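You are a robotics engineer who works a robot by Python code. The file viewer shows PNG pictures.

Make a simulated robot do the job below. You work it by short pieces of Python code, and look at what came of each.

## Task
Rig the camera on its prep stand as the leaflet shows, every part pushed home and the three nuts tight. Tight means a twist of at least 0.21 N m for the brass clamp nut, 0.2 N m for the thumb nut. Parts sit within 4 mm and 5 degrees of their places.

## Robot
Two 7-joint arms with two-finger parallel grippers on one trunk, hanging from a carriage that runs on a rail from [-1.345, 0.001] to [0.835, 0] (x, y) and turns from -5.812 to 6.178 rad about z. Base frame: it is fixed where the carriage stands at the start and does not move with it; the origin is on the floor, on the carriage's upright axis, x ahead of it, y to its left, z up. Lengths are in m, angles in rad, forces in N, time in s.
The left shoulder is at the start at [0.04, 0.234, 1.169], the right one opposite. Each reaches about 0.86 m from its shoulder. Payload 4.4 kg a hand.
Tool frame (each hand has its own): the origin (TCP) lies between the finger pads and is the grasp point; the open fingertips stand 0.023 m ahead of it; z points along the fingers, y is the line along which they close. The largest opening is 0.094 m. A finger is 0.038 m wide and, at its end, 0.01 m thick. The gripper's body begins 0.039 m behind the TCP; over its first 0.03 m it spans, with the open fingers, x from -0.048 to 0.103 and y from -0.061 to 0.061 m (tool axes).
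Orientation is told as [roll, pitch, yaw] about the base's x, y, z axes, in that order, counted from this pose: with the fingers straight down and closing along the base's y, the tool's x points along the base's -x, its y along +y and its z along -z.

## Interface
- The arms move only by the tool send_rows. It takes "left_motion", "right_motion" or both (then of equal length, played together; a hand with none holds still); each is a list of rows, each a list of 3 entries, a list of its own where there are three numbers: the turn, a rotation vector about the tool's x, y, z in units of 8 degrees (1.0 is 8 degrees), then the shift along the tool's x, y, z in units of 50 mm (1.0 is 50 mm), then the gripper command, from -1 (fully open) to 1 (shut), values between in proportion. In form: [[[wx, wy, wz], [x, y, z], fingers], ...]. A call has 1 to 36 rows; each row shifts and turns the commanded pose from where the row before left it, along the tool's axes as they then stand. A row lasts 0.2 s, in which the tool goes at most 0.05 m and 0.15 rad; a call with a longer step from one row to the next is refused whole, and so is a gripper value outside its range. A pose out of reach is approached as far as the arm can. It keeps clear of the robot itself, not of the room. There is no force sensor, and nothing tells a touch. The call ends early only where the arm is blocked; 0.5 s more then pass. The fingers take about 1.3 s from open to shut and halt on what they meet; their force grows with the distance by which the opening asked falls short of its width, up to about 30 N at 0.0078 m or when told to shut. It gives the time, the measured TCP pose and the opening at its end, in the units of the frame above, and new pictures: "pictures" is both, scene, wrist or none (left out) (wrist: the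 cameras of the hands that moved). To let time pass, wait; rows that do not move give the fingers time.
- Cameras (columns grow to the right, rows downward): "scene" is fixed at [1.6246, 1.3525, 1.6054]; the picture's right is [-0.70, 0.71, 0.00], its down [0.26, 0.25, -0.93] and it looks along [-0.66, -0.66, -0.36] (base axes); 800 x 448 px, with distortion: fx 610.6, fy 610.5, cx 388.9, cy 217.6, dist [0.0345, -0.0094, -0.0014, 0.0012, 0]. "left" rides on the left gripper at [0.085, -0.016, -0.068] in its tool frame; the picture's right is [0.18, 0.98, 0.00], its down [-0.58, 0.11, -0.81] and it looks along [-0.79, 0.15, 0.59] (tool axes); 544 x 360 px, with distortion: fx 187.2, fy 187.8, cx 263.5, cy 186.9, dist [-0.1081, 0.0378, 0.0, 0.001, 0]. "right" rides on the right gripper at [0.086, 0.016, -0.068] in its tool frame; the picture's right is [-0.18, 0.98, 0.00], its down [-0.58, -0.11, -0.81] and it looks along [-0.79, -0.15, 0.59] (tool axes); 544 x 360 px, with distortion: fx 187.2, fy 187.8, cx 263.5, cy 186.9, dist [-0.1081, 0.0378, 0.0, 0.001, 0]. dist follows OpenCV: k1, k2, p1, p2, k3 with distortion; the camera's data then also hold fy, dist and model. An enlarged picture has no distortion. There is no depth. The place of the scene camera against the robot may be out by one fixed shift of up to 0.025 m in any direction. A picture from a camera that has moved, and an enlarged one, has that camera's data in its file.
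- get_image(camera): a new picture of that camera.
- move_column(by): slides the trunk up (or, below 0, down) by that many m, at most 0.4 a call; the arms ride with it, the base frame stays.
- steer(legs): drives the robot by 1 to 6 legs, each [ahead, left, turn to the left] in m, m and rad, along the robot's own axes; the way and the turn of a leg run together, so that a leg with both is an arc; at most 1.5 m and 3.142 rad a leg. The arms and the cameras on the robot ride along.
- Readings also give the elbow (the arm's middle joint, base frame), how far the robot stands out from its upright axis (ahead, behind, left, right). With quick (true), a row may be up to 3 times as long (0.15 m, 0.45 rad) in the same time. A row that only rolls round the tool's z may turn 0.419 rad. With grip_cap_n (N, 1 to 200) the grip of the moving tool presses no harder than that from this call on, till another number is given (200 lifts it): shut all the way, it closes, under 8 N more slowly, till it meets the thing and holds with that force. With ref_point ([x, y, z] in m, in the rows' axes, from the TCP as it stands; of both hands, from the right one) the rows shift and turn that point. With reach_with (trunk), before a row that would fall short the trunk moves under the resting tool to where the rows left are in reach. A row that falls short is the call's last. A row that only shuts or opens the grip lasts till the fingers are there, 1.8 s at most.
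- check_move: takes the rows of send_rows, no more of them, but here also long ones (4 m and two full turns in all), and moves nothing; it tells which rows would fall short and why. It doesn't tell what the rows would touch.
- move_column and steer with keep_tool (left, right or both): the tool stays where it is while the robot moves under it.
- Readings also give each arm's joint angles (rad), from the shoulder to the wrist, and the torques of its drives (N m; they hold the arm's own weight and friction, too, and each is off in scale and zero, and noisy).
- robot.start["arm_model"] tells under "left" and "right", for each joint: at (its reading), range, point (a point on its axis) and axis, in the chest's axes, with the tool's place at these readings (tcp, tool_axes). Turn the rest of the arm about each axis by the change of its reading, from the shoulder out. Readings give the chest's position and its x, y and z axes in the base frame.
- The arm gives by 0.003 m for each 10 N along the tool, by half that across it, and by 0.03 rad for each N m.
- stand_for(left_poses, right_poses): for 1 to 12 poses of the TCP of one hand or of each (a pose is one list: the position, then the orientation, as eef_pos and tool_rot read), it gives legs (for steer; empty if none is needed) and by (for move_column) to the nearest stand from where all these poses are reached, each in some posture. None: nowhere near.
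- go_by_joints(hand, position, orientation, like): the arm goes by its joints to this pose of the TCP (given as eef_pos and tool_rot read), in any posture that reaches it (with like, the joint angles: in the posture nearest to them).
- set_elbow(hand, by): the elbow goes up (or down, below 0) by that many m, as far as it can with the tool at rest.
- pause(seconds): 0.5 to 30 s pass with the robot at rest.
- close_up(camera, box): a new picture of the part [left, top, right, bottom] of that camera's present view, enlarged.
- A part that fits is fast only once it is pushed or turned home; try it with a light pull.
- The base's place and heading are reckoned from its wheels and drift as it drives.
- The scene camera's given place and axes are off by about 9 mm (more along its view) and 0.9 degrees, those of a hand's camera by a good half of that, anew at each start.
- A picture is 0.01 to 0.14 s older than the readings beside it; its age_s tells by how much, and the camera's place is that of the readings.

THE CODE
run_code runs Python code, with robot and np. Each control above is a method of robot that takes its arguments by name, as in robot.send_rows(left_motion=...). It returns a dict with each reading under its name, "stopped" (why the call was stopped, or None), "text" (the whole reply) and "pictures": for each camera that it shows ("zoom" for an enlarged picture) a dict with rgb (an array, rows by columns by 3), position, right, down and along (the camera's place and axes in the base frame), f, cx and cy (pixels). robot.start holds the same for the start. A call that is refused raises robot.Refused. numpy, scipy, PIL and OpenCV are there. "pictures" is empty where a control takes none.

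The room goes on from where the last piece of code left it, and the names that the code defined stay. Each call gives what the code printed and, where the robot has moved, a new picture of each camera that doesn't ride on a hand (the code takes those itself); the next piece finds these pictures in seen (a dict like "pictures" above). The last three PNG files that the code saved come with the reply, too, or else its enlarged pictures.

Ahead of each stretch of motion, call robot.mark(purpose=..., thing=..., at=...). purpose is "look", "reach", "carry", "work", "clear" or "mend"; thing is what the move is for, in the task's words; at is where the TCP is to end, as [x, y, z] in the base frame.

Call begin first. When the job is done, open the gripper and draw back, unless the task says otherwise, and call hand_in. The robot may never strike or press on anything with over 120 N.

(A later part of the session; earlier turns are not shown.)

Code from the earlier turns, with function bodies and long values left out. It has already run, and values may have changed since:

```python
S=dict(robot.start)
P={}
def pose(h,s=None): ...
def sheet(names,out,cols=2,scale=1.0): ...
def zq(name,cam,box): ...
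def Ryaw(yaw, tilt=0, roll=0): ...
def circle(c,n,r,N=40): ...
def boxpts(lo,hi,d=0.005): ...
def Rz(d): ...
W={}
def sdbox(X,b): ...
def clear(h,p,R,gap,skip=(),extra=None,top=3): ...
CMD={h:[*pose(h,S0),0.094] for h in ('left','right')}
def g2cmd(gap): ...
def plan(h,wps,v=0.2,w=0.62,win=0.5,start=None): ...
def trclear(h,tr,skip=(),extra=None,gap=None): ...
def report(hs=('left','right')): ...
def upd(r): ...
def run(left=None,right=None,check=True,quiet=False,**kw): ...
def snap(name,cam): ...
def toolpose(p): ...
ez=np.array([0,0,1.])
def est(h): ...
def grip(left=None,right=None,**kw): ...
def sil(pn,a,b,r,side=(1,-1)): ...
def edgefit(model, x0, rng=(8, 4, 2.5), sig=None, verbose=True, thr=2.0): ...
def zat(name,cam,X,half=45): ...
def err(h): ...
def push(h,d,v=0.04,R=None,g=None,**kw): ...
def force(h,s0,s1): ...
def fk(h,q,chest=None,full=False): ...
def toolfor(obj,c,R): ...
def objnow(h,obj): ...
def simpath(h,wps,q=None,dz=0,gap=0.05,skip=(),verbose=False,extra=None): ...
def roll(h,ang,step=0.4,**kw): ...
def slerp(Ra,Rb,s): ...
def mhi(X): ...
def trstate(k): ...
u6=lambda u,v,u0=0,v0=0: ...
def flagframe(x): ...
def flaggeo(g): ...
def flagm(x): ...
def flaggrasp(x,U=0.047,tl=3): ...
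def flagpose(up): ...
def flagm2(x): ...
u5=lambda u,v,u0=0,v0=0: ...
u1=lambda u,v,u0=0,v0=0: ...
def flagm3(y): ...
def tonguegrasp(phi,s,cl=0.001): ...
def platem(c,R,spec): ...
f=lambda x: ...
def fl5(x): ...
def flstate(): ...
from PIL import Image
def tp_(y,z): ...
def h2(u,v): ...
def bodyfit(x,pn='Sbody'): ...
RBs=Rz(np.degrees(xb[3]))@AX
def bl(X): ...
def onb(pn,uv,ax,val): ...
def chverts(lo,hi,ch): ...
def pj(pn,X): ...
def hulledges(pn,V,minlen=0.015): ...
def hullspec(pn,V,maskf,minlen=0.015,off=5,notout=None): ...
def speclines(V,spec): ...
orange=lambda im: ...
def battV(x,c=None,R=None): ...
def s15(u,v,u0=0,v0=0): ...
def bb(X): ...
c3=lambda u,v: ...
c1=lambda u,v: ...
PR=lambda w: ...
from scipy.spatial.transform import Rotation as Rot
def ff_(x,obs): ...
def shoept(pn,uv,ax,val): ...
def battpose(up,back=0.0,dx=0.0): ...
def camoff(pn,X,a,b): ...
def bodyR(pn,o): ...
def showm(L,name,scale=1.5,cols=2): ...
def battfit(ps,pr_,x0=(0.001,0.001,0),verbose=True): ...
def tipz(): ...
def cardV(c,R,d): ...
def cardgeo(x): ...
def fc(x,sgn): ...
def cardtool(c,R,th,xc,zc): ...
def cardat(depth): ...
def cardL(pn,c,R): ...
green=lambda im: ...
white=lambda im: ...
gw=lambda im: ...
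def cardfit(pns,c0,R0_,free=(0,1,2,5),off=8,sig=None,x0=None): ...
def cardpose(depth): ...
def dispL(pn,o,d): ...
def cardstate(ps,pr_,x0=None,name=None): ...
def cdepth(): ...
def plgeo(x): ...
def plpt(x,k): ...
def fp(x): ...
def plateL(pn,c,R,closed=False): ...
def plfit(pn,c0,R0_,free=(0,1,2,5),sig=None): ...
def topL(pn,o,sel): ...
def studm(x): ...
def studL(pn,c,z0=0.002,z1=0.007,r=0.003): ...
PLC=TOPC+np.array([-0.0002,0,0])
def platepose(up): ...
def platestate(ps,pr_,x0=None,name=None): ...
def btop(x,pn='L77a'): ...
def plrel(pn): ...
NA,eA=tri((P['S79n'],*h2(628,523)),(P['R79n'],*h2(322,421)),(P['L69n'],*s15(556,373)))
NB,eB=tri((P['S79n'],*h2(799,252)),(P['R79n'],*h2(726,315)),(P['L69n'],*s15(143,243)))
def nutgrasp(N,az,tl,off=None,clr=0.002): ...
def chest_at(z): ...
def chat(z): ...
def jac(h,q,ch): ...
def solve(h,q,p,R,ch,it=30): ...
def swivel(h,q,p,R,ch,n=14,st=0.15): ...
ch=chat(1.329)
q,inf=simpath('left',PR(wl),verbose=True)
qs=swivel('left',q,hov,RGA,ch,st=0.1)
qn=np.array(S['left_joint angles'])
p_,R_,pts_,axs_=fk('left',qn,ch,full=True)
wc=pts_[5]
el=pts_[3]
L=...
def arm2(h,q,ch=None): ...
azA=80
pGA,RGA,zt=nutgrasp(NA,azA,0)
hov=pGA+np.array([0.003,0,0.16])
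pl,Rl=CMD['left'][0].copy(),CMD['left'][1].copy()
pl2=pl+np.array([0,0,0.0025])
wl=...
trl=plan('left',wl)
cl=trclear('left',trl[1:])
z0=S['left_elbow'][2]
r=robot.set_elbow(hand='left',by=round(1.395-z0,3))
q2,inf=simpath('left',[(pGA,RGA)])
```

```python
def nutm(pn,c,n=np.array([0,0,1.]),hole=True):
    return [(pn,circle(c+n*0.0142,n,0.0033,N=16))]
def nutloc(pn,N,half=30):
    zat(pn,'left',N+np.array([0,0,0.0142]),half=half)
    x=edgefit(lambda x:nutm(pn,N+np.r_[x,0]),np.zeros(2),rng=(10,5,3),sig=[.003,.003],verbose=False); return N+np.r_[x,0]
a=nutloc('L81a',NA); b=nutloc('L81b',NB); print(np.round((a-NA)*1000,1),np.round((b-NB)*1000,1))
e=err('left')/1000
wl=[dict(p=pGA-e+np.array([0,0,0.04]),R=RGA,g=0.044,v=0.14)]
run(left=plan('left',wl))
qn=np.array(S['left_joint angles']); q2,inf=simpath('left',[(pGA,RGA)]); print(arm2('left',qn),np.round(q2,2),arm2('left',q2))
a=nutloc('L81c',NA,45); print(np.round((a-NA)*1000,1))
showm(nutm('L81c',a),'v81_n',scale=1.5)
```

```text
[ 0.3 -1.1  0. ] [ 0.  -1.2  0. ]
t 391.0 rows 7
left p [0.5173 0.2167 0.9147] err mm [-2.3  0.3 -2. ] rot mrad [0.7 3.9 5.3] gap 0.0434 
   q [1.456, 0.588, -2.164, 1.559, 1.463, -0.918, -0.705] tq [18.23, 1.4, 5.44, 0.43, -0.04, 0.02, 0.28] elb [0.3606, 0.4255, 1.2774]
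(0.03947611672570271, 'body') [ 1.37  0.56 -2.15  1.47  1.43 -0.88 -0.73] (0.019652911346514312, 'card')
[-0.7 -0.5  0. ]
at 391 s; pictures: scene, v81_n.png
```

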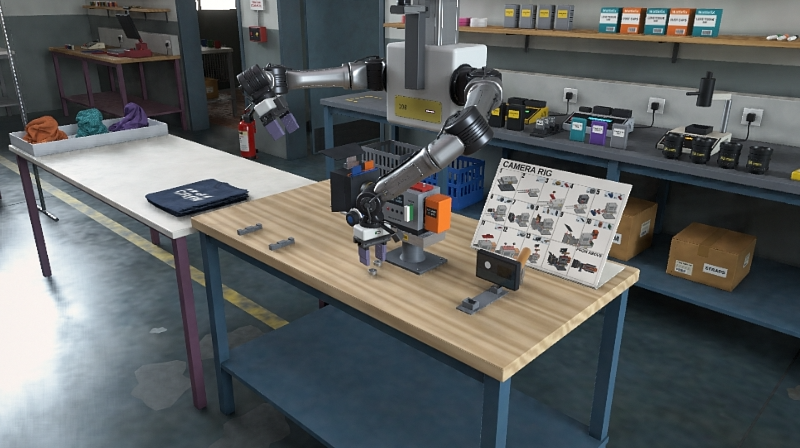

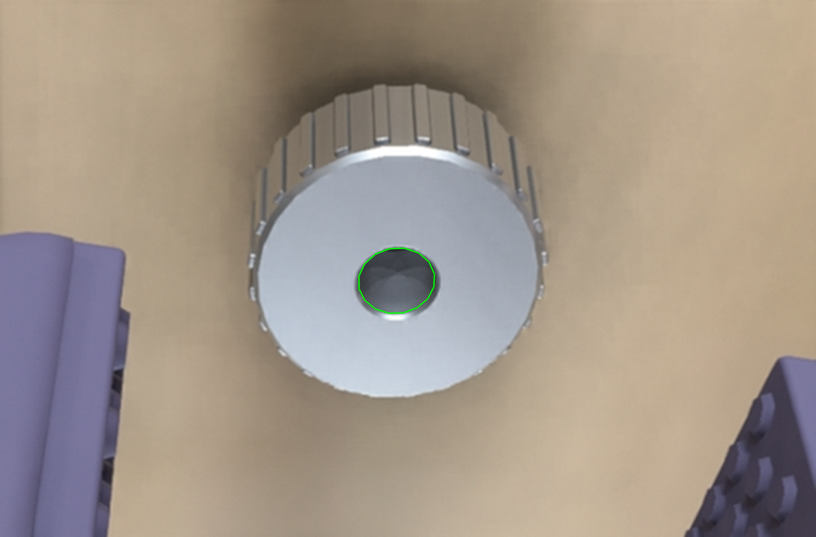

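```python
def nutm2(pn,c,n=np.array([0,0,1.]),r=0.0124):
    C=P[pn]['position']; d=C-c; d-=n*(d@n); d/=np.linalg.norm(d); s=np.cross(n,d)
    a=np.radians(np.linspace(110,250,14)); far=c+n*0.0139+r*(np.cos(a)[:,None]*d+np.sin(a)[:,None]*s)
    return [(pn,circle(c+n*0.0142,n,0.0035,N=16)),(pn,far)]+[(pn,np.array(l)) for l in sil(pn,c+n*0.005,c+n*0.0125,0.0128)]
x=edgefit(lambda x:nutm2('L81c',NA+np.r_[x,0]),(a-NA)[:2],rng=(5,3),sig=[.003,.003]); NA2=NA+np.r_[x,0]
showm(nutm2('L81c',NA2),'v81_n2',scale=1.5)
pGA=NA2+np.array([0,0,0.0256])
p_,R_=pose('left'); pe=est('left') if False else None
e=err('left')/1000; Rerr=R_@CMD['left'][1].T
wl=[dict(p=pGA-e,R=Rerr.T@RGA,g=0.040,v=0.06)]
run(left=plan('left',wl))
qn=np.array(S['left_joint angles']); print(arm2('left',qn))
zat('L82a','left',NA2+np.array([0,0,0.01]),half=60)
x=edgefit(lambda x:nutm2('L82a',NA2+np.r_[x,0])[:2],np.zeros(2),rng=(8,5,3),sig=[.003,.003])
pt_,Rt_=toolpose(P['L82a']); print('nut in tool',np.round(Rt_.T@(NA2+np.r_[x,0]-pt_)*1000,1))
showm(nutm2('L82a',NA2+np.r_[x,0]),'v82_n',scale=1.5)
```

```text
fit [-0.0007 -0.0007] med|r| [0.6, 0.7, 0.2, 0.9]
t 392.5 rows 6
left p [0.5184 0.2164 0.8743] err mm [-1.7  0.  -3.3] rot mrad [-4.9  0.9  0.7] gap 0.0404 
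   q [1.372, 0.557, -2.159, 1.468, 1.438, -0.866, -0.737] tq [17.96, 1.02, 5.47, 0.26, -0.03, 0.09, 0.29] elb [0.3622, 0.4098, 1.2473]
(0.019460845255665972, 'card')
fit [0.0003 0.0013] med|r| [0.3, 0.5]
nut in tool [ 1.2 -0.6 24.2]
at 393 s; pictures: scene, v81_n2.png, v82_n.png
```

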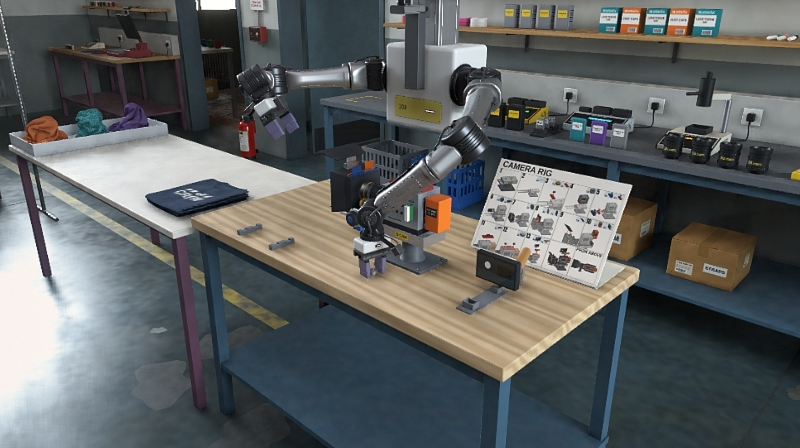

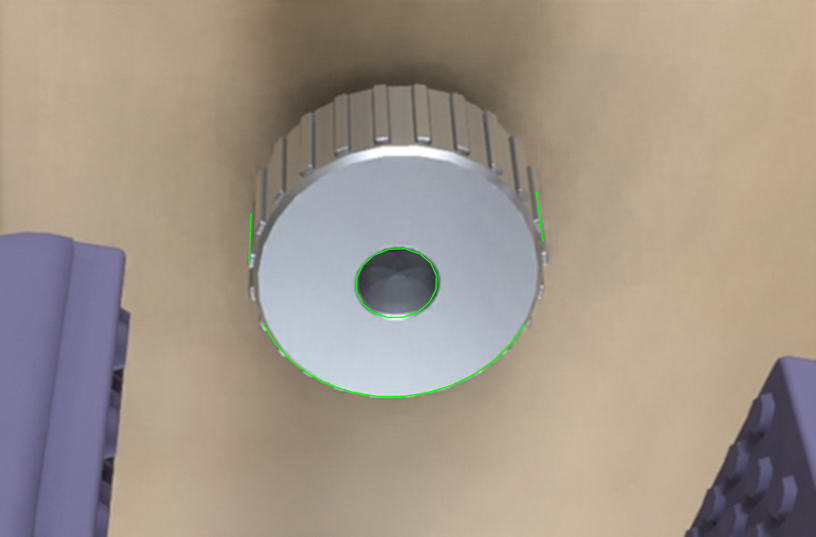

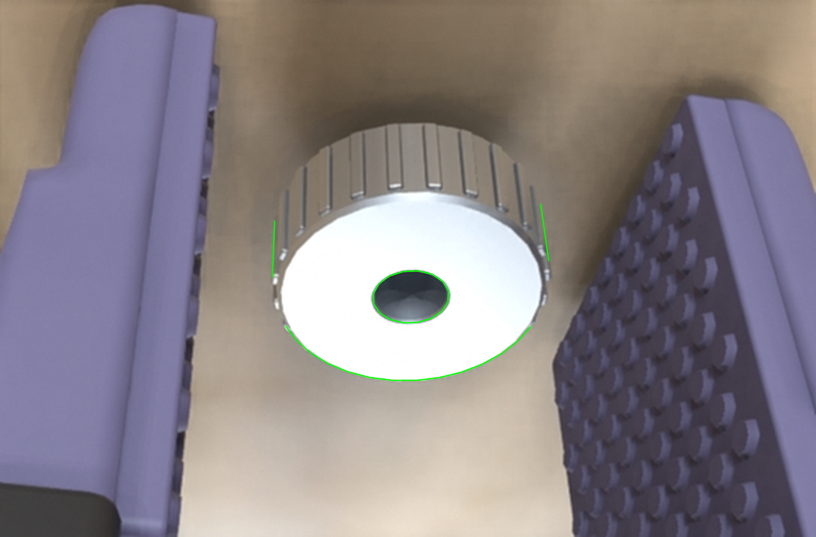

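```python
pl,Rl=CMD['left'][0].copy(),CMD['left'][1].copy()
pl2=pl+np.array([0,0,0.0008])+Rl[:,0]*0.0005-Rl[:,1]*0.0003
run(left=[(pl2,Rl,0.034),(pl2,Rl,0.0)],quiet=True); grip(left=0.0)
zq('L82b','left',P['L82a']['box']); zat('S82b','scene',NA2+np.array([0,0,0.012]),half=14); zat('R82b','right',NA2+np.array([0,0,0.012]),half=20)
x=edgefit(lambda x:nutm2('L82b',NA2+np.r_[x,0])[:2],np.array([0.0003,0.0013]),rng=(8,5,3),sig=[.003,.003])
pt_,Rt_=toolpose(P['L82b']); NOBJ=(Rt_.T@(NA2+np.r_[x,0]-pt_),Rt_.T@Rz(azA)); print('nut in tool',np.round(NOBJ[0]*1000,1))
showm(nutm2('L82b',NA2+np.r_[x,0])[:2]+nutm2('S82b',NA2)+nutm2('R82b',NA2),'v82_n2',scale=1.2)
```

```text
grip t 394.2 None 0.0239 0.0894
fit [0.0008 0.0005] med|r| [0.5, 0.2]
nut in tool [-0.5 -0.1 25.7]
at 394 s; pictures: scene, v82_n2.png
```

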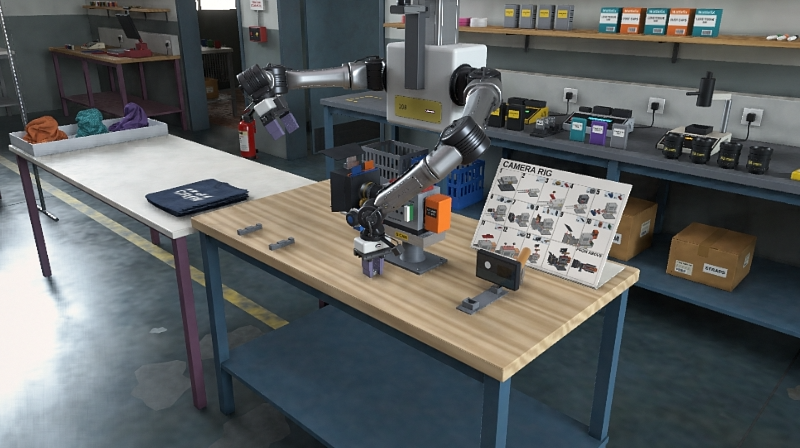

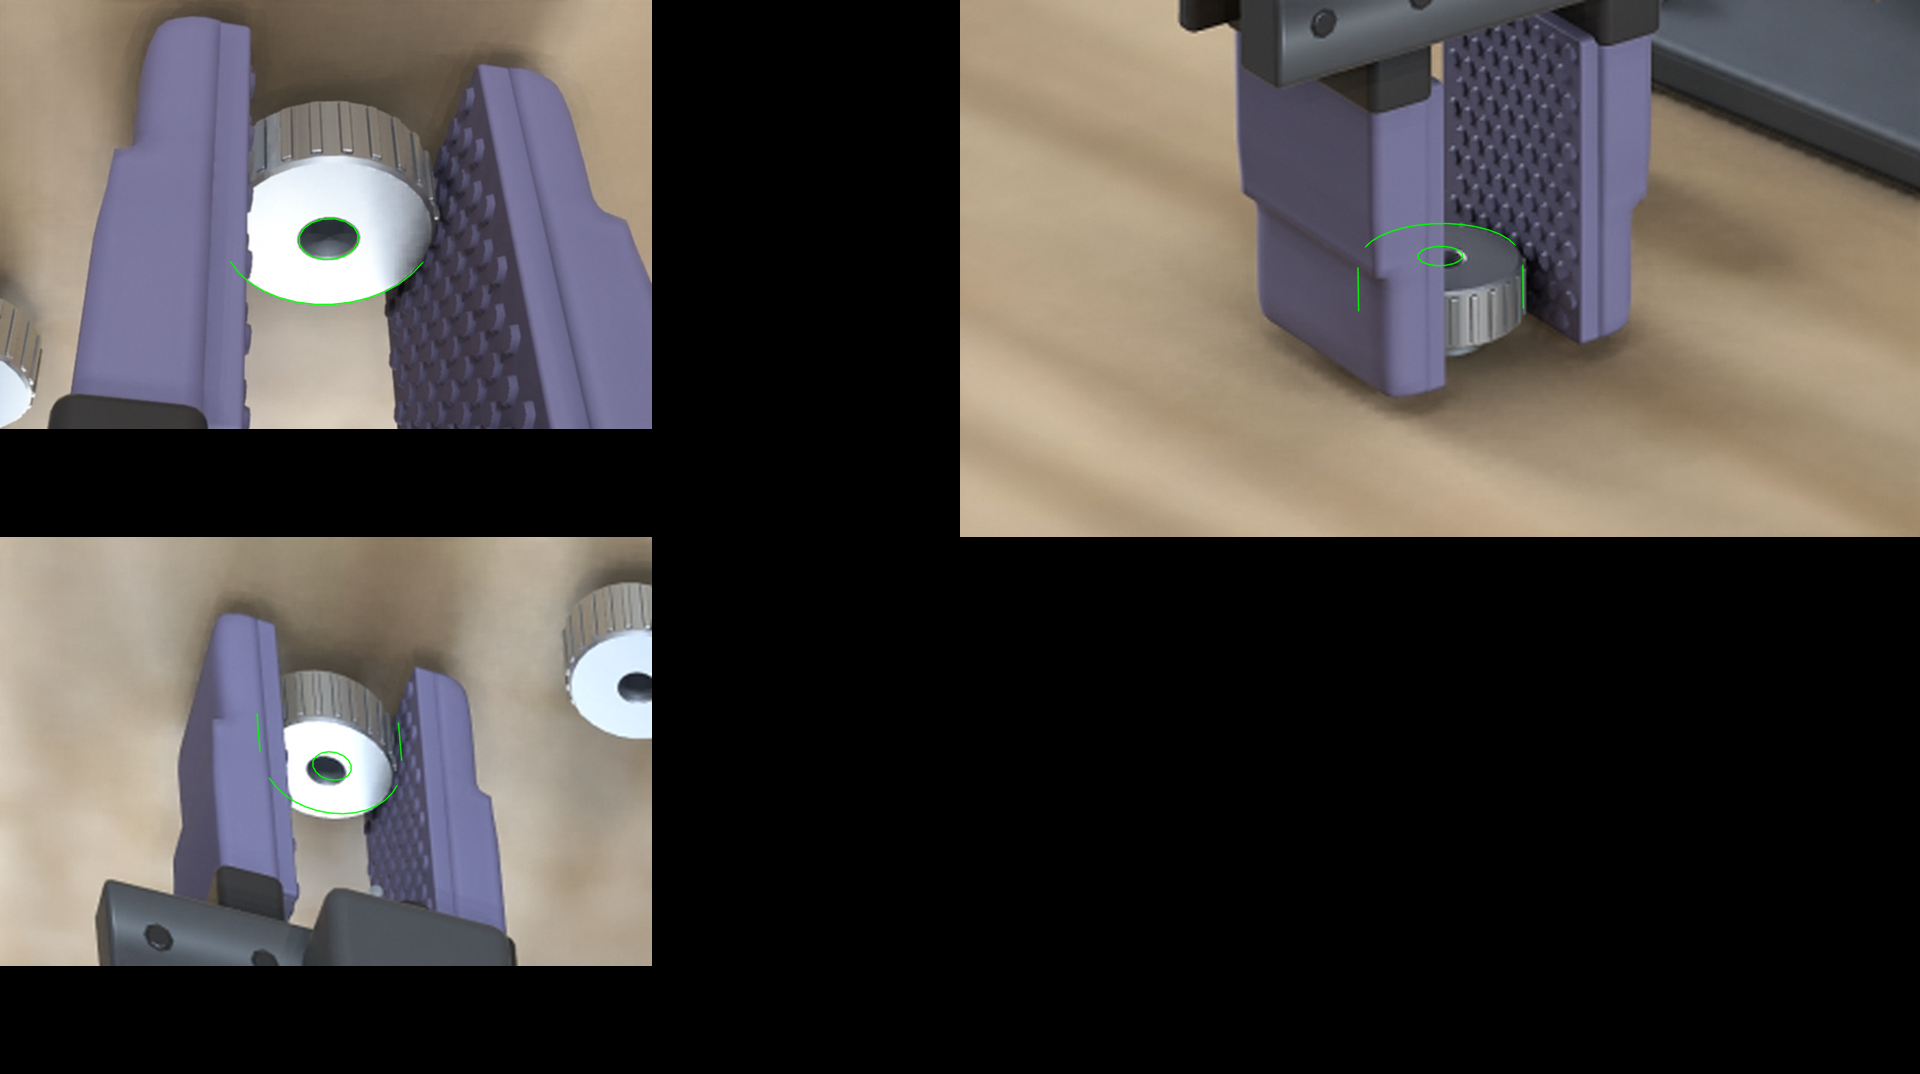

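```python
W.pop('nutA',None)
STF=PLC+RBs@np.array([0,-0.051,0.008]); STR=PLC+RBs@np.array([0,0.051,0.008])
def nutpose(ST,up,az): return toolfor(NOBJ,ST+np.array([0,0,up]),Rz(az))
azF=250
ph,Rh=nutpose(STF,0.017,azF)
p0,R0_=CMD['left'][0].copy(),CMD['left'][1].copy()
e=np.array([-0.6,0.8,-1.6])/1000
wl=[dict(p=p0+np.array([0.003,0,0.10]),R=R0_,g=0.0,v=0.18),dict(p=np.array([0.515,0.21,1.11]),R=Ryaw(120-180),g=0.0),dict(p=np.array([0.45,0.19,1.165]),R=Ryaw(180-180),g=0.0),dict(p=ph+np.array([0.008,0,0.022]),R=Ryaw(245-180),g=0.0),dict(p=ph-e,R=Rh,g=0.0,v=0.06)]
trl=plan('left',wl,w=0.72)
ex_=np.array([NOBJ[0]+NOBJ[1]@q for q in boxpts([-0.01,-0.01,0],[0.01,0.01,0.014],0.005)])
cl=trclear('left',trl[2:],extra=ex_,gap=0.024); print(len(trl),cl)
print(simpath('left',PR(wl),verbose=True))
if cl[0][0]>3:
    robot.mark(purpose='carry',thing='thumb nut',at=list(nutpose(STF,0.005,azF)[0]))
    run(left=trl)
    zat('S83a','scene',STF+np.array([0,0,0.014]),half=13); zat('R83a','right',STF+np.array([0,0,0.014]),half=20); zat('L83a','left',STF+np.array([0,0,0.014]),half=70)
    c,Rn=objnow('left',NOBJ); print(np.round((c-STF)*1000,1))
    showm(sum([nutm2(pn,c)+studL(pn,STF,0.001,0.010) for pn in ('S83a','R83a','L83a')],[]),'v83_a',scale=1.2)
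```

```text
28 [(6.9, 'bstudF', 25, [-0.001, -0.0, 0.026]), (10.2, 'psock', 25, [-0.019, 0.022, 0.023]), (18.6, 'plate', 25, [-0.01, 0.01, 0.026]), (26.9, 'body', 25, [-0.01, 0.01, 0.026])]
[0.523 0.217 0.978] [ 1.54  0.66 -2.09  1.66  1.48 -1.04 -0.71] elb [0.35 0.44 1.31] err 0.0000 (np.float64(0.06955051912965113), 'body')
[0.515 0.21  1.11 ] [ 1.74  0.73 -1.98  1.83  1.63 -1.26  0.01] elb [0.34 0.46 1.37] err 0.0000 (np.float64(0.16065862975610087), 'psock')
[0.45  0.19  1.165] [ 1.84  0.79 -1.92  2.07  1.66 -1.34  1.24] elb [0.32 0.48 1.4 ] err 0.0000 (np.float64(0.17375062712388056), 'leaflet')
[0.374 0.174 1.159] [ 1.84  0.81 -1.91  2.32  1.6  -1.34  2.61] elb [0.31 0.49 1.39] err 0.0000 (np.float64(0.16944467548744382), 'psock')
[0.366 0.173 1.139] [ 1.79  0.8  -1.94  2.34  1.54 -1.32  2.73] elb [0.32 0.48 1.38] err 0.0000 (np.float64(0.149680430239662), 'psock')
(array([ 1.7935,  0.8018, -1.9356,  2.3409,  1.5413, -1.3244,  2.7325]), {'err': 0.0, 'lim': 0.17, 'j6': 0.93, 'arm': (0.07, 'body'), 'trav': 6.2})
t 400.2 rows 28
left p [0.3653 0.1741 1.1377] err mm [-0.8  1.2 -1. ] rot mrad [-0.8  0.4  5.1] gap 0.0239 
   q [1.97, 0.738, -2.157, 2.339, 1.576, -1.155, 2.733] tq [13.9, -2.25, 5.38, 0.04, 0.03, -0.11, 0.21] elb [0.3185, 0.4667, 1.4352]
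[ 0.3 -0.3 17.3]
at 400 s; pictures: scene, v83_a.png
```

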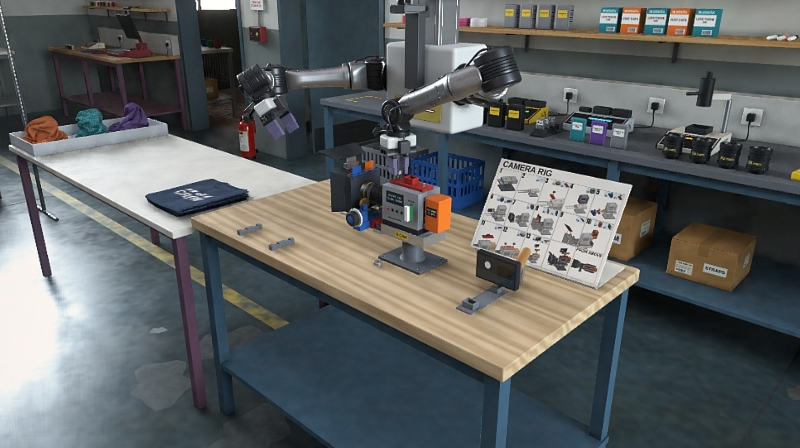

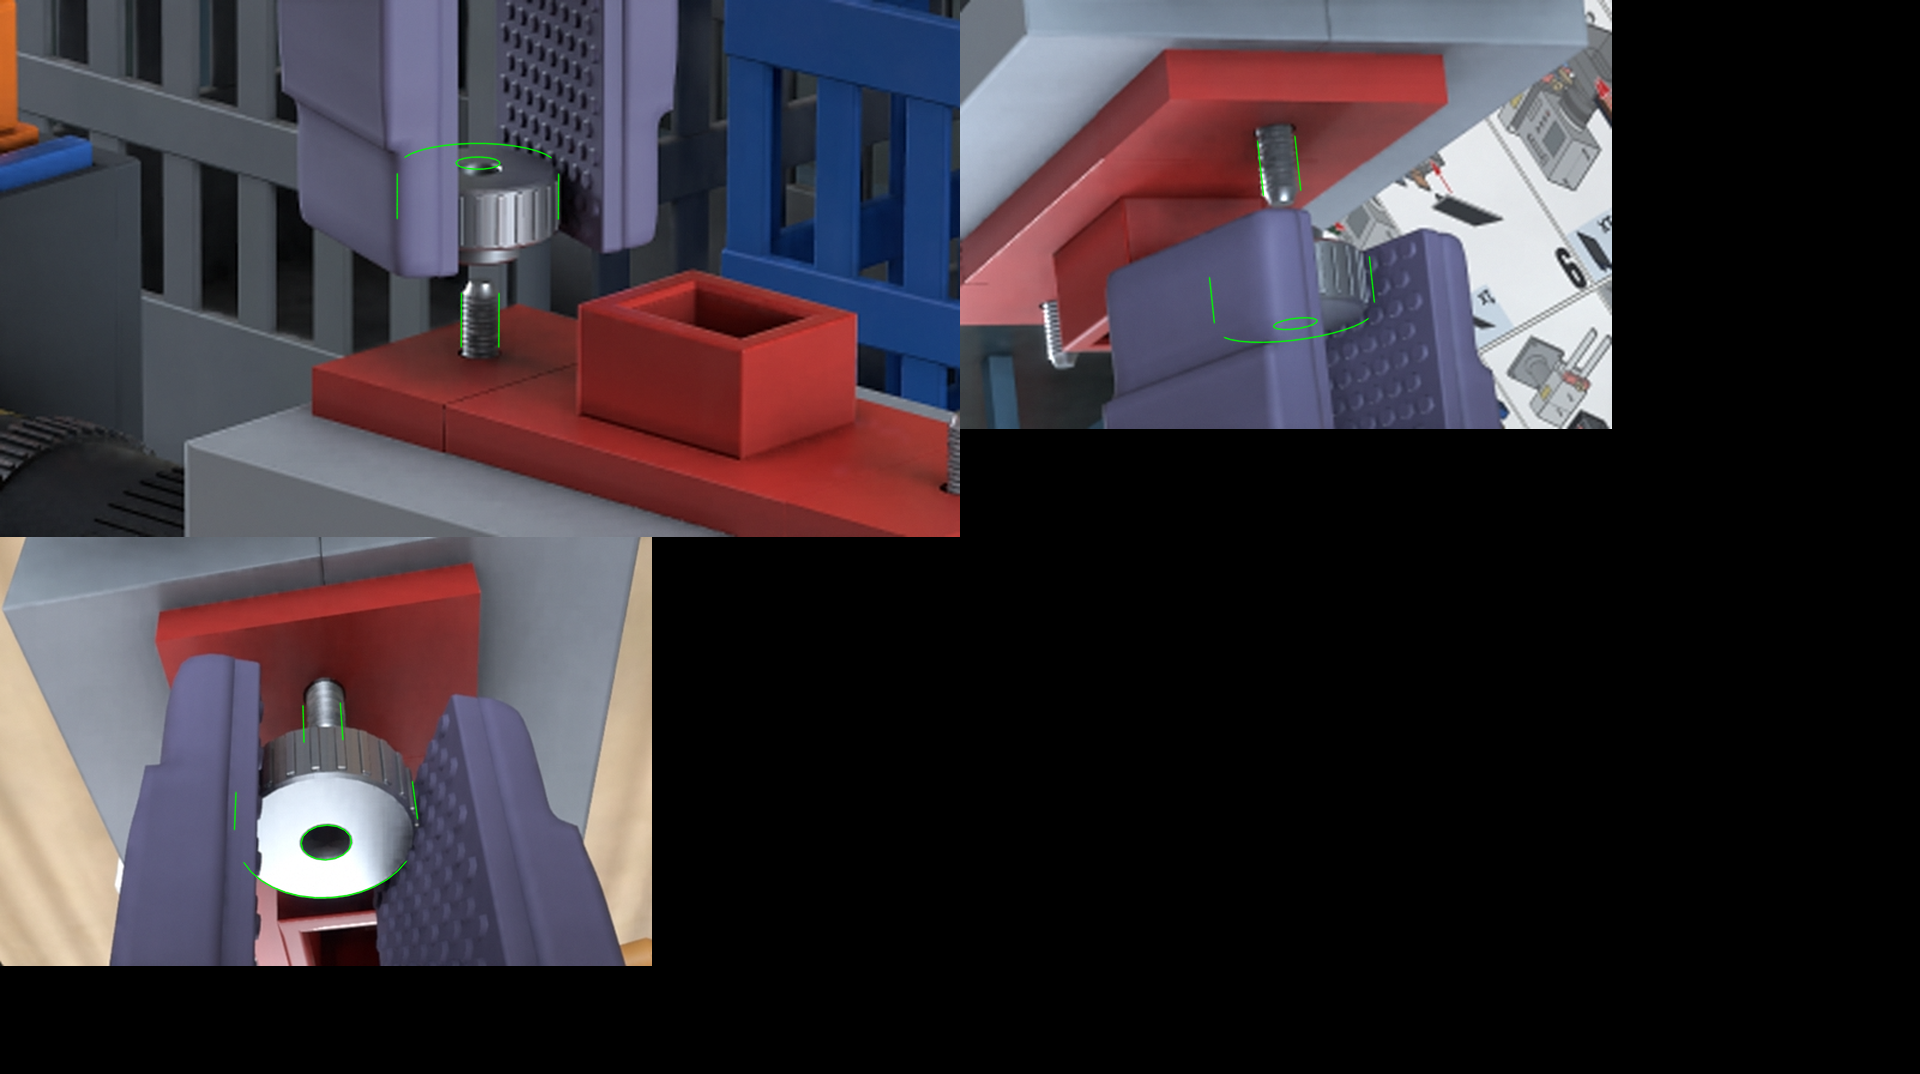

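```python
def nutup(ST):
    c,Rn=objnow('left',NOBJ); return np.round((c-ST)*1000,1)
s0=dict(S); e0=err('left').copy()
push('left',np.array([-0.0001,0.0001,-0.008]),v=0.025); F=force('left',s0,S); print(nutup(STF),F,err('left')-e0)
for k in range(3):
    if F[2]<-3.5 or (err('left')-e0)[2]>1.5: break
    push('left',np.array([0,0,-0.003]),v=0.02); F=force('left',s0,S); print(nutup(STF),F,err('left')-e0)
zq('S84a','scene',P['S83a']['box']); zq('L84a','left',P['L83a']['box'])
sheet(['S84a','L84a'],'v84_a',cols=2,scale=1.2)
```

```text
push [-0.1  0.1 -8. ] lag change [-0.1  1.2  1. ] pos [0.3656 0.1747 1.1304] gap 0.0239 tq [12.69, -1.23, 4.87, -0.77, -0.24, 0.05, 0.33]
[ 0.1  1.  10.3] [ 2.   0.5 -3.7 -0.2 -0.   0.1] [-0.126   1.1809  0.9942]
at 401 s; pictures: scene, v84_a.png
```

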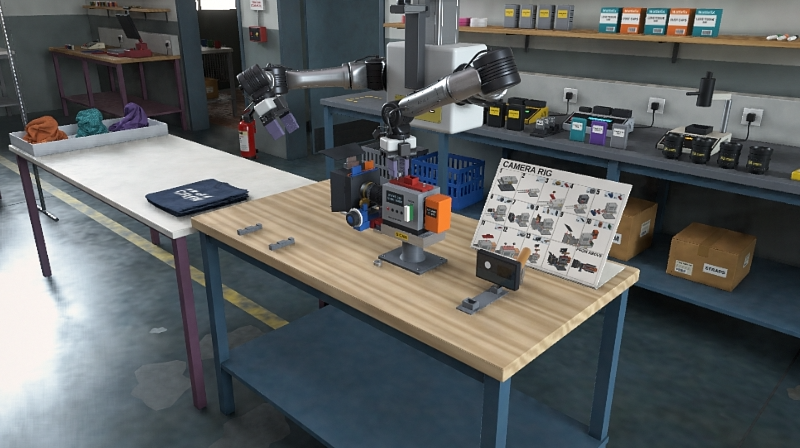

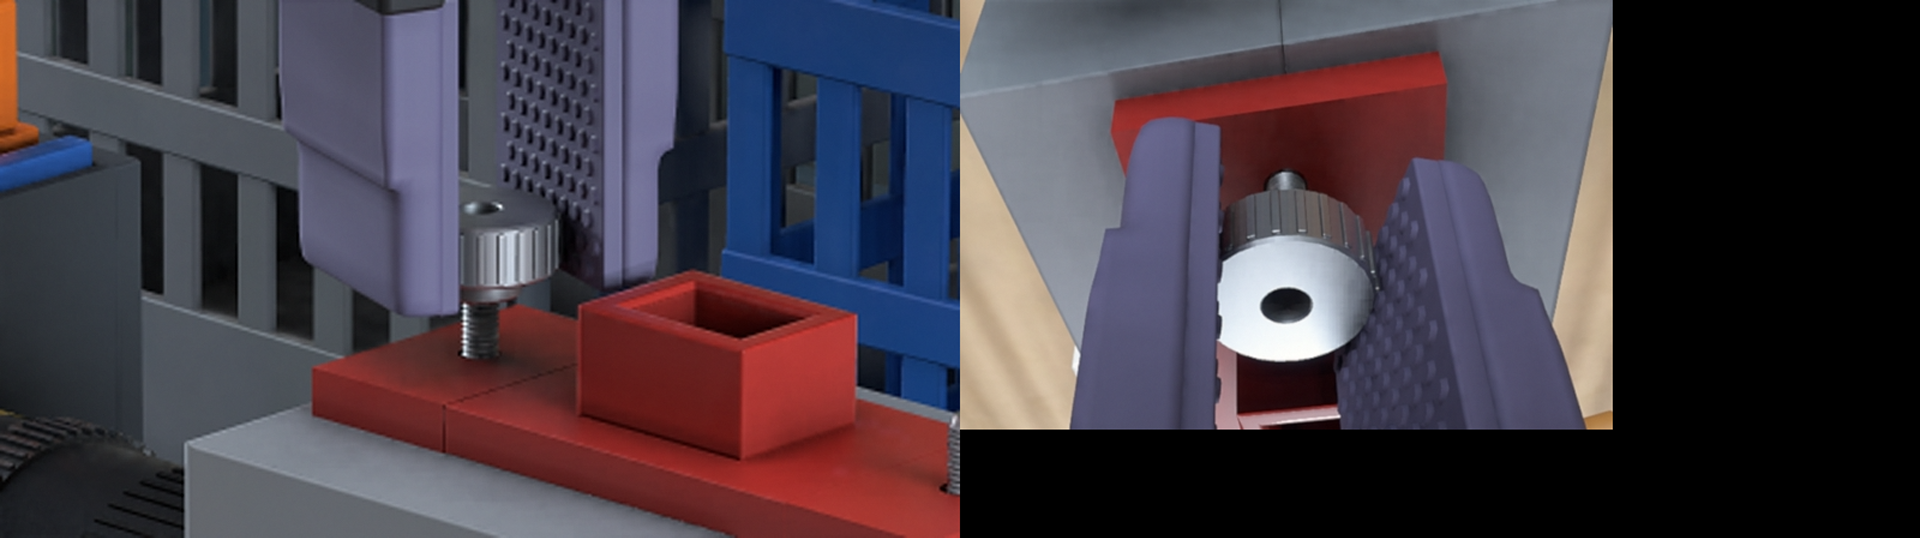

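```python
sc=np.linalg.norm(STF-P['S83a']['position'])/P['S83a']['f']*1000; print('mm/px',sc)
import cv2
def tmatch(a,b,box,rad=60):
    A=P[a]['rgb'].astype(np.float32);B=P[b]['rgb'].astype(np.float32); l,t_,r_,bt=box
    T_=A[t_:bt,l:r_]; l0,t0=max(0,l-rad),max(0,t_-rad); I=B[t0:bt+rad,l0:r_+rad]
    m=cv2.matchTemplate(I,T_,cv2.TM_CCOEFF_NORMED); j,i=np.unravel_index(m.argmax(),m.shape)
    def sub(v): 
        d=v[0]-2*v[1]+v[2]; return 0 if d==0 else 0.5*(v[0]-v[2])/d
    di=sub(m[j,i-1:i+2]) if 0<i<m.shape[1]-1 else 0; dj=sub(m[j-1:j+2,i]) if 0<j<m.shape[0]-1 else 0
    return np.round([l0+i+di-l,t0+j+dj-t_,m.max()],2)
print(tmatch('S83a','S84a',[385,130,465,205]),tmatch('S83a','S84a',[260,60,380,200]))
push('left',np.array([0,-0.0003,-0.0015]),v=0.012); F=force('left',s0,S); print(nutup(STF),F,err('left')-e0)
zq('S84b','scene',P['S83a']['box']); print(tmatch('S84a','S84b',[385,165,465,240]),tmatch('S84a','S84b',[260,90,380,230]))
a=np.hstack([P['S84a']['rgb'][140:330,330:500],P['S84b']['rgb'][140:330,330:500]]); Image.fromarray(a).resize((1360,760),Image.LANCZOS).save('v84_b.png')
```

```text
mm/px 0.18992576503165293
[ 0.43 31.98  0.97] [ 0.89 32.42  0.99]
push [ 0.  -0.3 -1.5] lag change [ 0.6 -1.  -1.5] pos [0.3662 0.1734 1.1273] gap 0.0239 tq [13.6, -1.85, 4.89, -0.3, -0.07, 0.13, 0.28]
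[ 0.7 -0.3  7.2] [ 0.9 -0.1 -2.2 -0.2 -0.   0.1] [ 0.49    0.1525 -0.5488]
[ 0.02 11.9   0.98] [ 0.15 12.13  1.  ]
at 402 s; pictures: scene, v84_b.png
```

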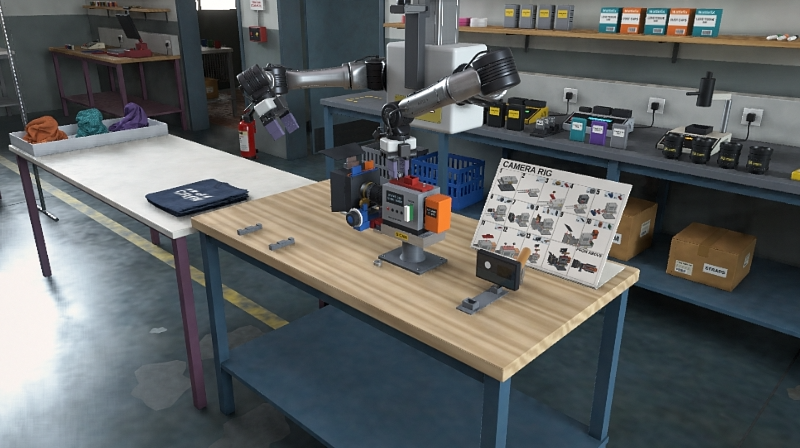

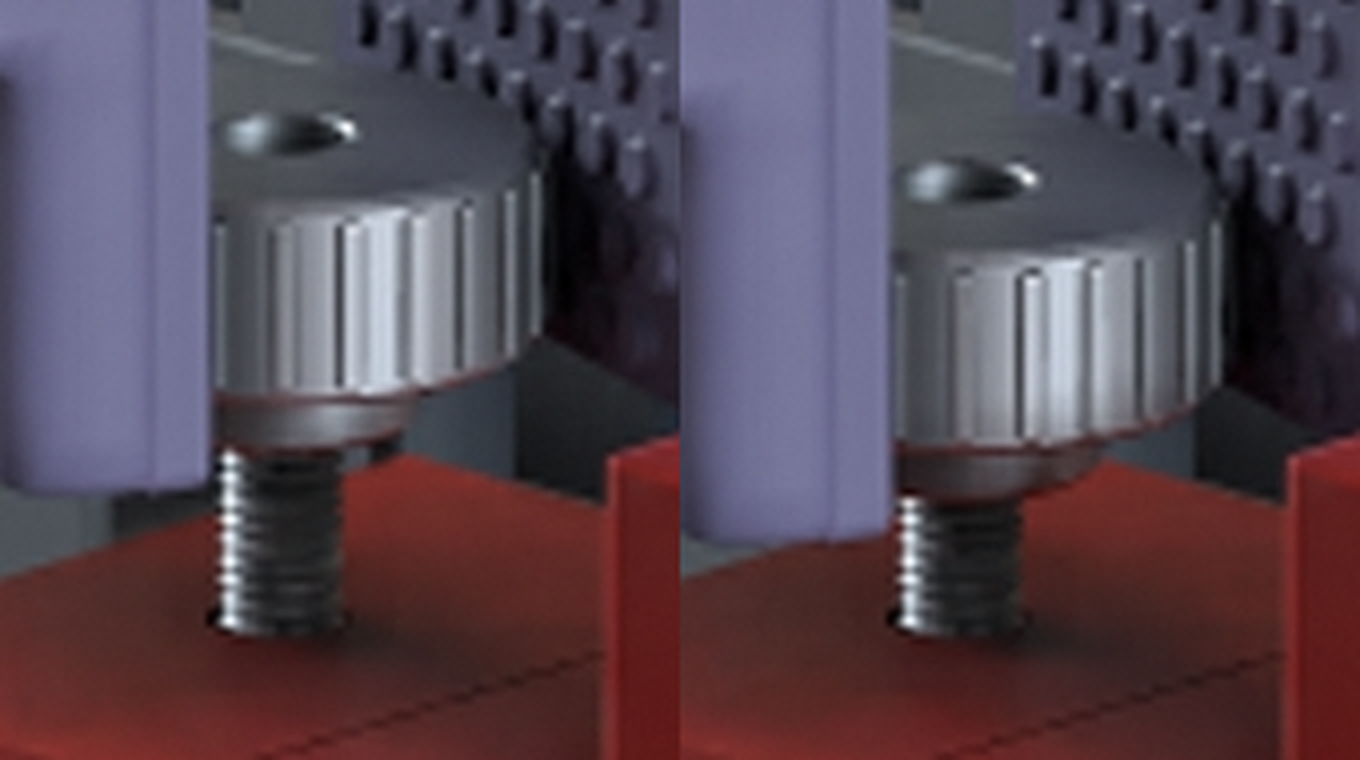

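```python
mmv=sc/np.cos(np.radians(16.5))
hN=16.8-(31.98+11.9)*mmv; print(hN)
prev='S84b'; tot=43.88
for k,dzz in enumerate((0.0035,0.002,0.002)):
    push('left',np.array([0,0,-dzz]),v=0.02); F=force('left',s0,S)
    nm='S84c%d'%k; zq(nm,'scene',P['S83a']['box']); d=tmatch('S84b',nm,[385,177,465,252]); hN=16.8-(43.88+d[1])*mmv
    print('height %.2f'%hN,d,nutup(STF),F,err('left')-e0)
    if (err('left')-e0)[2]>1.0 and F[2]<-3.5: break
Image.fromarray(P[nm]['rgb']).save('v84_c.png')
```

```text
8.10812365816127
push [ 0.   0.  -3.5] lag change [-0.8 -0.3  0.2] pos [0.3655 0.1731 1.124 ] gap 0.0239 tq [14.42, -1.79, 5.73, -0.03, 0.02, 0.02, 0.24]
height 4.42 [-0.   18.64  0.74] [-0.  -0.6  3.9] [ 0.2  0.2  1.3 -0.1 -0.   0. ] [-0.2615 -0.1443 -0.3849]
push [ 0.  0. -2.] lag change [-0.   0.   1.9] pos [0.3654 0.1732 1.124 ] gap 0.0239 tq [11.89, -2.2, 4.57, -0.57, -0.22, 0.08, 0.26]
height 4.40 [-0.02 18.72  0.74] [-0.1 -0.6  3.8] [ 1.7 -1.1 -5.9 -0.  -0.   0. ] [-0.3027 -0.0963  1.5643]
at 403 s; pictures: scene, v84_c.png
```

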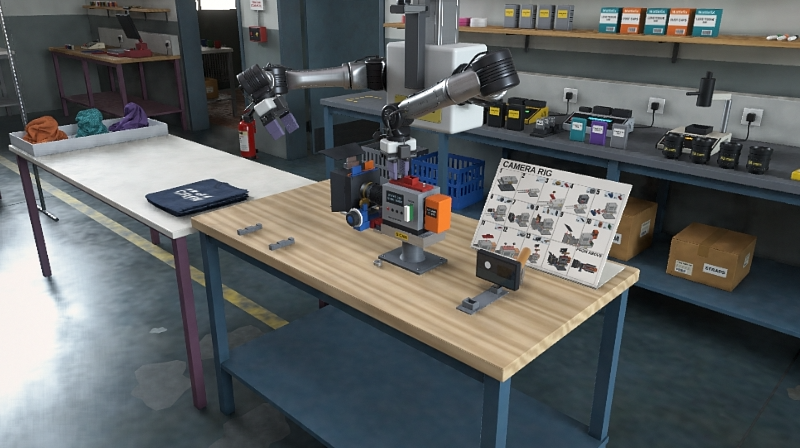

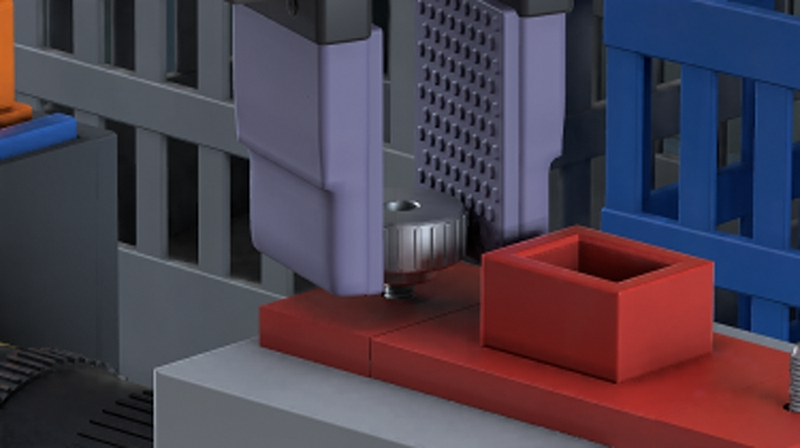

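```python
robot.mark(purpose='work',thing='thumb nut',at=list(pose('left')[0]))
print(S["left joints allow a turn about the tool's z of"])
roll('left',5.5,0.4)
report(('left',)); print(nutup(STF))
zq('S85a','scene',P['S83a']['box']); zq('R85a','right',P['R83a']['box']); zq('L85a','left',P['L83a']['box'])
sheet(['S85a','R85a','L85a'],'v85_a',cols=2,scale=1.2)
```

```text
[5.76, -0.175]
t 406.6 None
left p [0.367  0.1741 1.1219] err mm [ 1.   1.4 -1.8] rot mrad [-2.5 -2.2 -2.1] gap 0.0239 
   q [1.934, 0.735, -2.175, 2.337, 1.524, -1.136, -2.754] tq [12.78, -1.84, 4.19, 0.37, 0.16, -0.57, 0.2] elb [0.3189, 0.4643, 1.4256]
left p [0.367  0.1741 1.1219] err mm [ 1.   1.4 -1.8] rot mrad [-2.5 -2.2 -2.1] gap 0.0239 
   q [1.934, 0.735, -2.175, 2.337, 1.524, -1.136, -2.754] tq [12.78, -1.84, 4.19, 0.37, 0.16, -0.57, 0.2] elb [0.3189, 0.4643, 1.4256]
[0.5 0.2 2.1]
at 407 s; pictures: scene, v85_a.png
```

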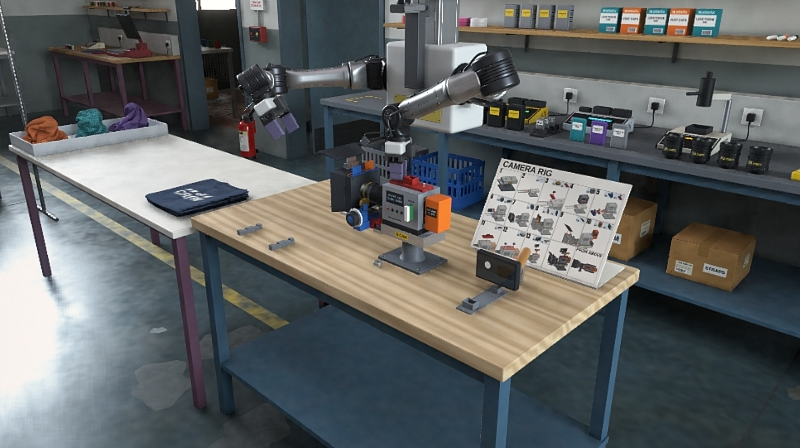

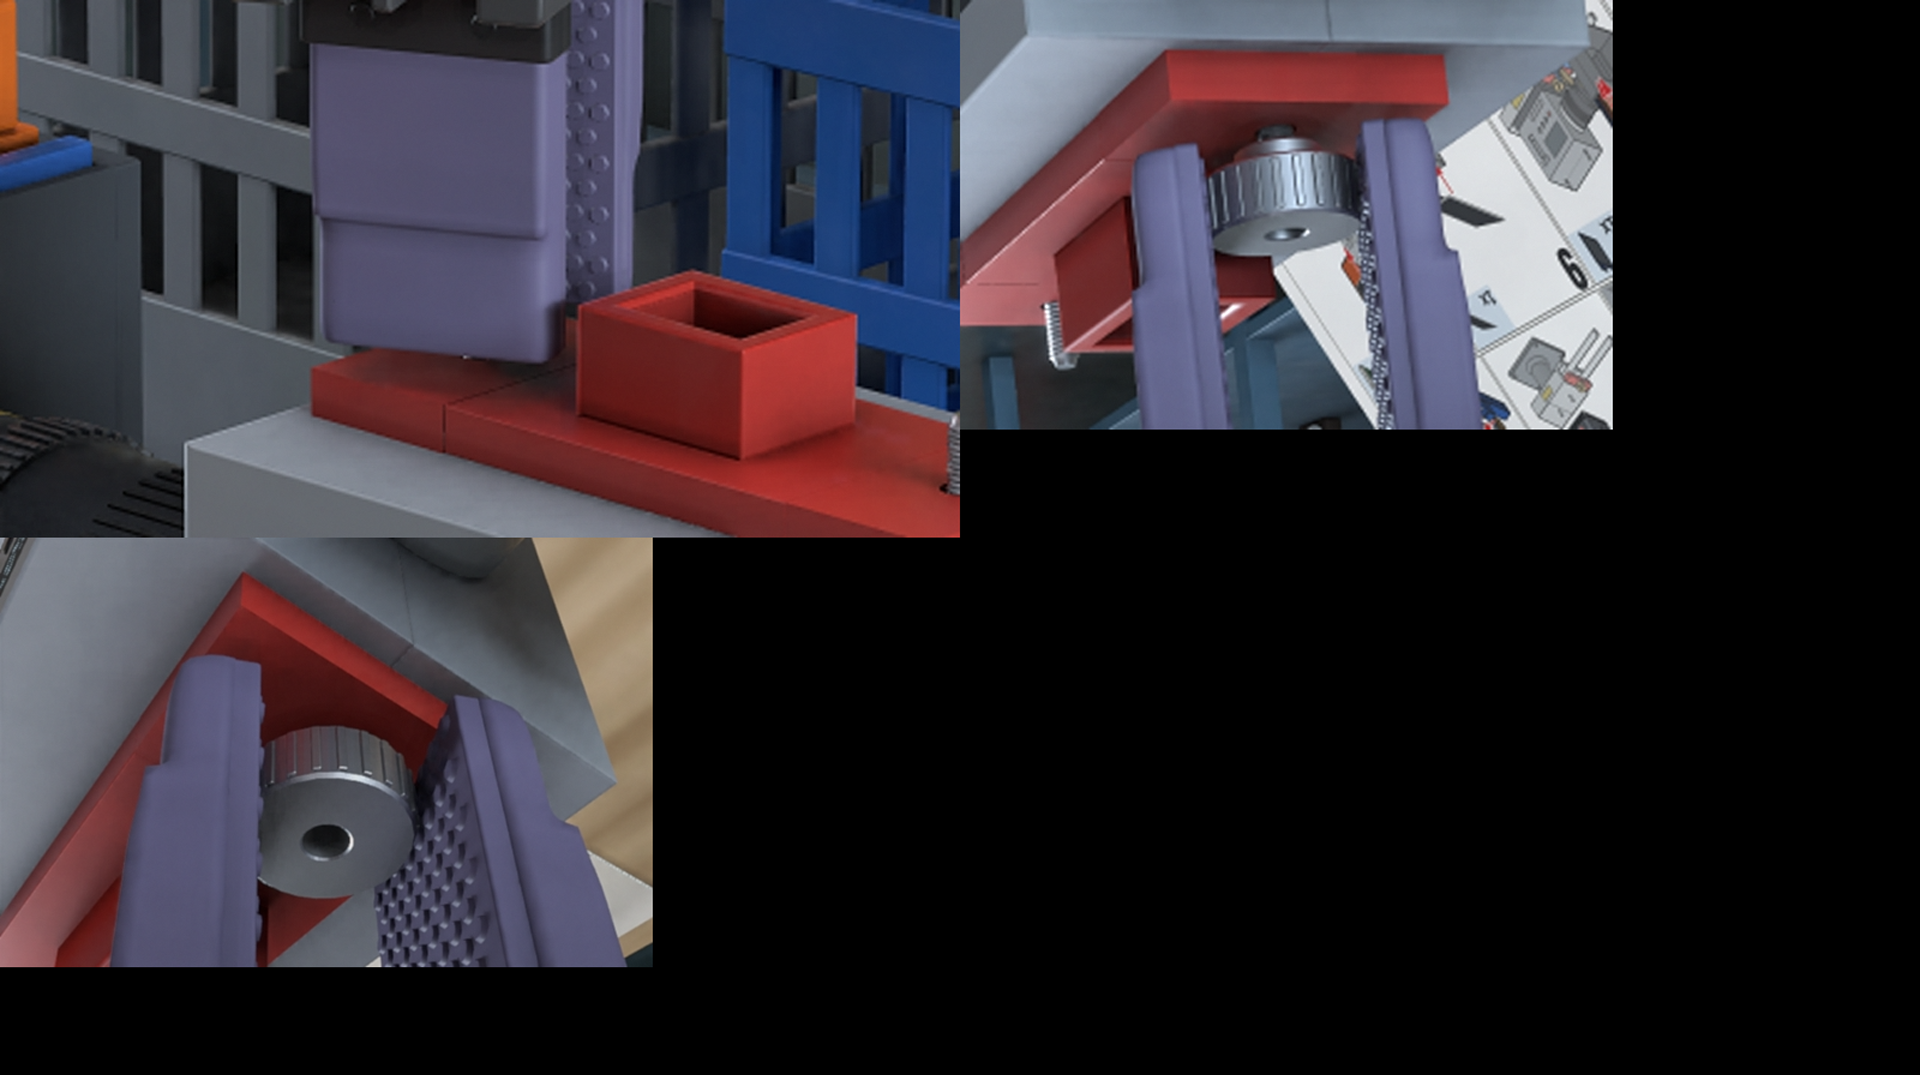

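```python
def nuth(pn,ST,h0=0.003,name=None):
    zq(pn,'right',NBOX)
    def m(x):
        c=ST+camoff(pn,0,x[1],0)+np.array([0,0,x[0]]); C=P[pn]['position']; d=C-c; d[2]=0; d/=np.linalg.norm(d); s=np.cross(ez,d)
        a=np.radians(np.linspace(-45,45,10)); near=c+ez*0.004+0.0126*(np.cos(a)[:,None]*d+np.sin(a)[:,None]*s)
        return nutm2(pn,c)[:1]+[(pn,nutm2(pn,c)[1][1][3:11]),(pn,near)]
    x=edgefit(m,np.array([h0,0]),rng=(8,4,2),sig=[.005,.002],verbose=False)
    if name: showm(m(x),name,scale=2)
    return np.round(x*1000,2)
NBOX=P['R83a']['box']
print(nuth('R85b',STF,name='v85_h'))
def rrows(ang,g,step=0.4):
    n=int(np.ceil(abs(ang)/step)); return [[[0,0,float(np.degrees(ang/n)/8)],[0,0,0],g] for i in range(n)]
def rawleft(rows,turn,shift=np.zeros(3),gap=None):
    r=robot.send_rows(left_motion=rows); upd(r)
    CMD['left'][0]=CMD['left'][0]+shift; CMD['left'][1]=CMD['left'][1]@Rot.from_rotvec([0,0,turn]).as_matrix()
    if gap is not None: CMD['left'][2]=gap
    if r['stopped']: print('STOPPED',r['stopped'])
    return r
go=float(g2cmd(0.030)); Z=[[0,0,0],[0,0,0]]
rawleft([Z+[go]],0,gap=0.030); print(S['left_finger_gap'],err('left'),nutup(STF))
zq('R85c','right',NBOX); zq('L85c','left',P['L83a']['box'])
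sheet(['R85c','L85c'],'v85_c',cols=2,scale=1.5)
```

```text
[ 2.66 -0.06]
0.0298 [-0.2057  1.0294 -2.3252] [-0.2  0.2  1.3]
at 407 s; pictures: scene, v85_h.png, v85_c.png
```

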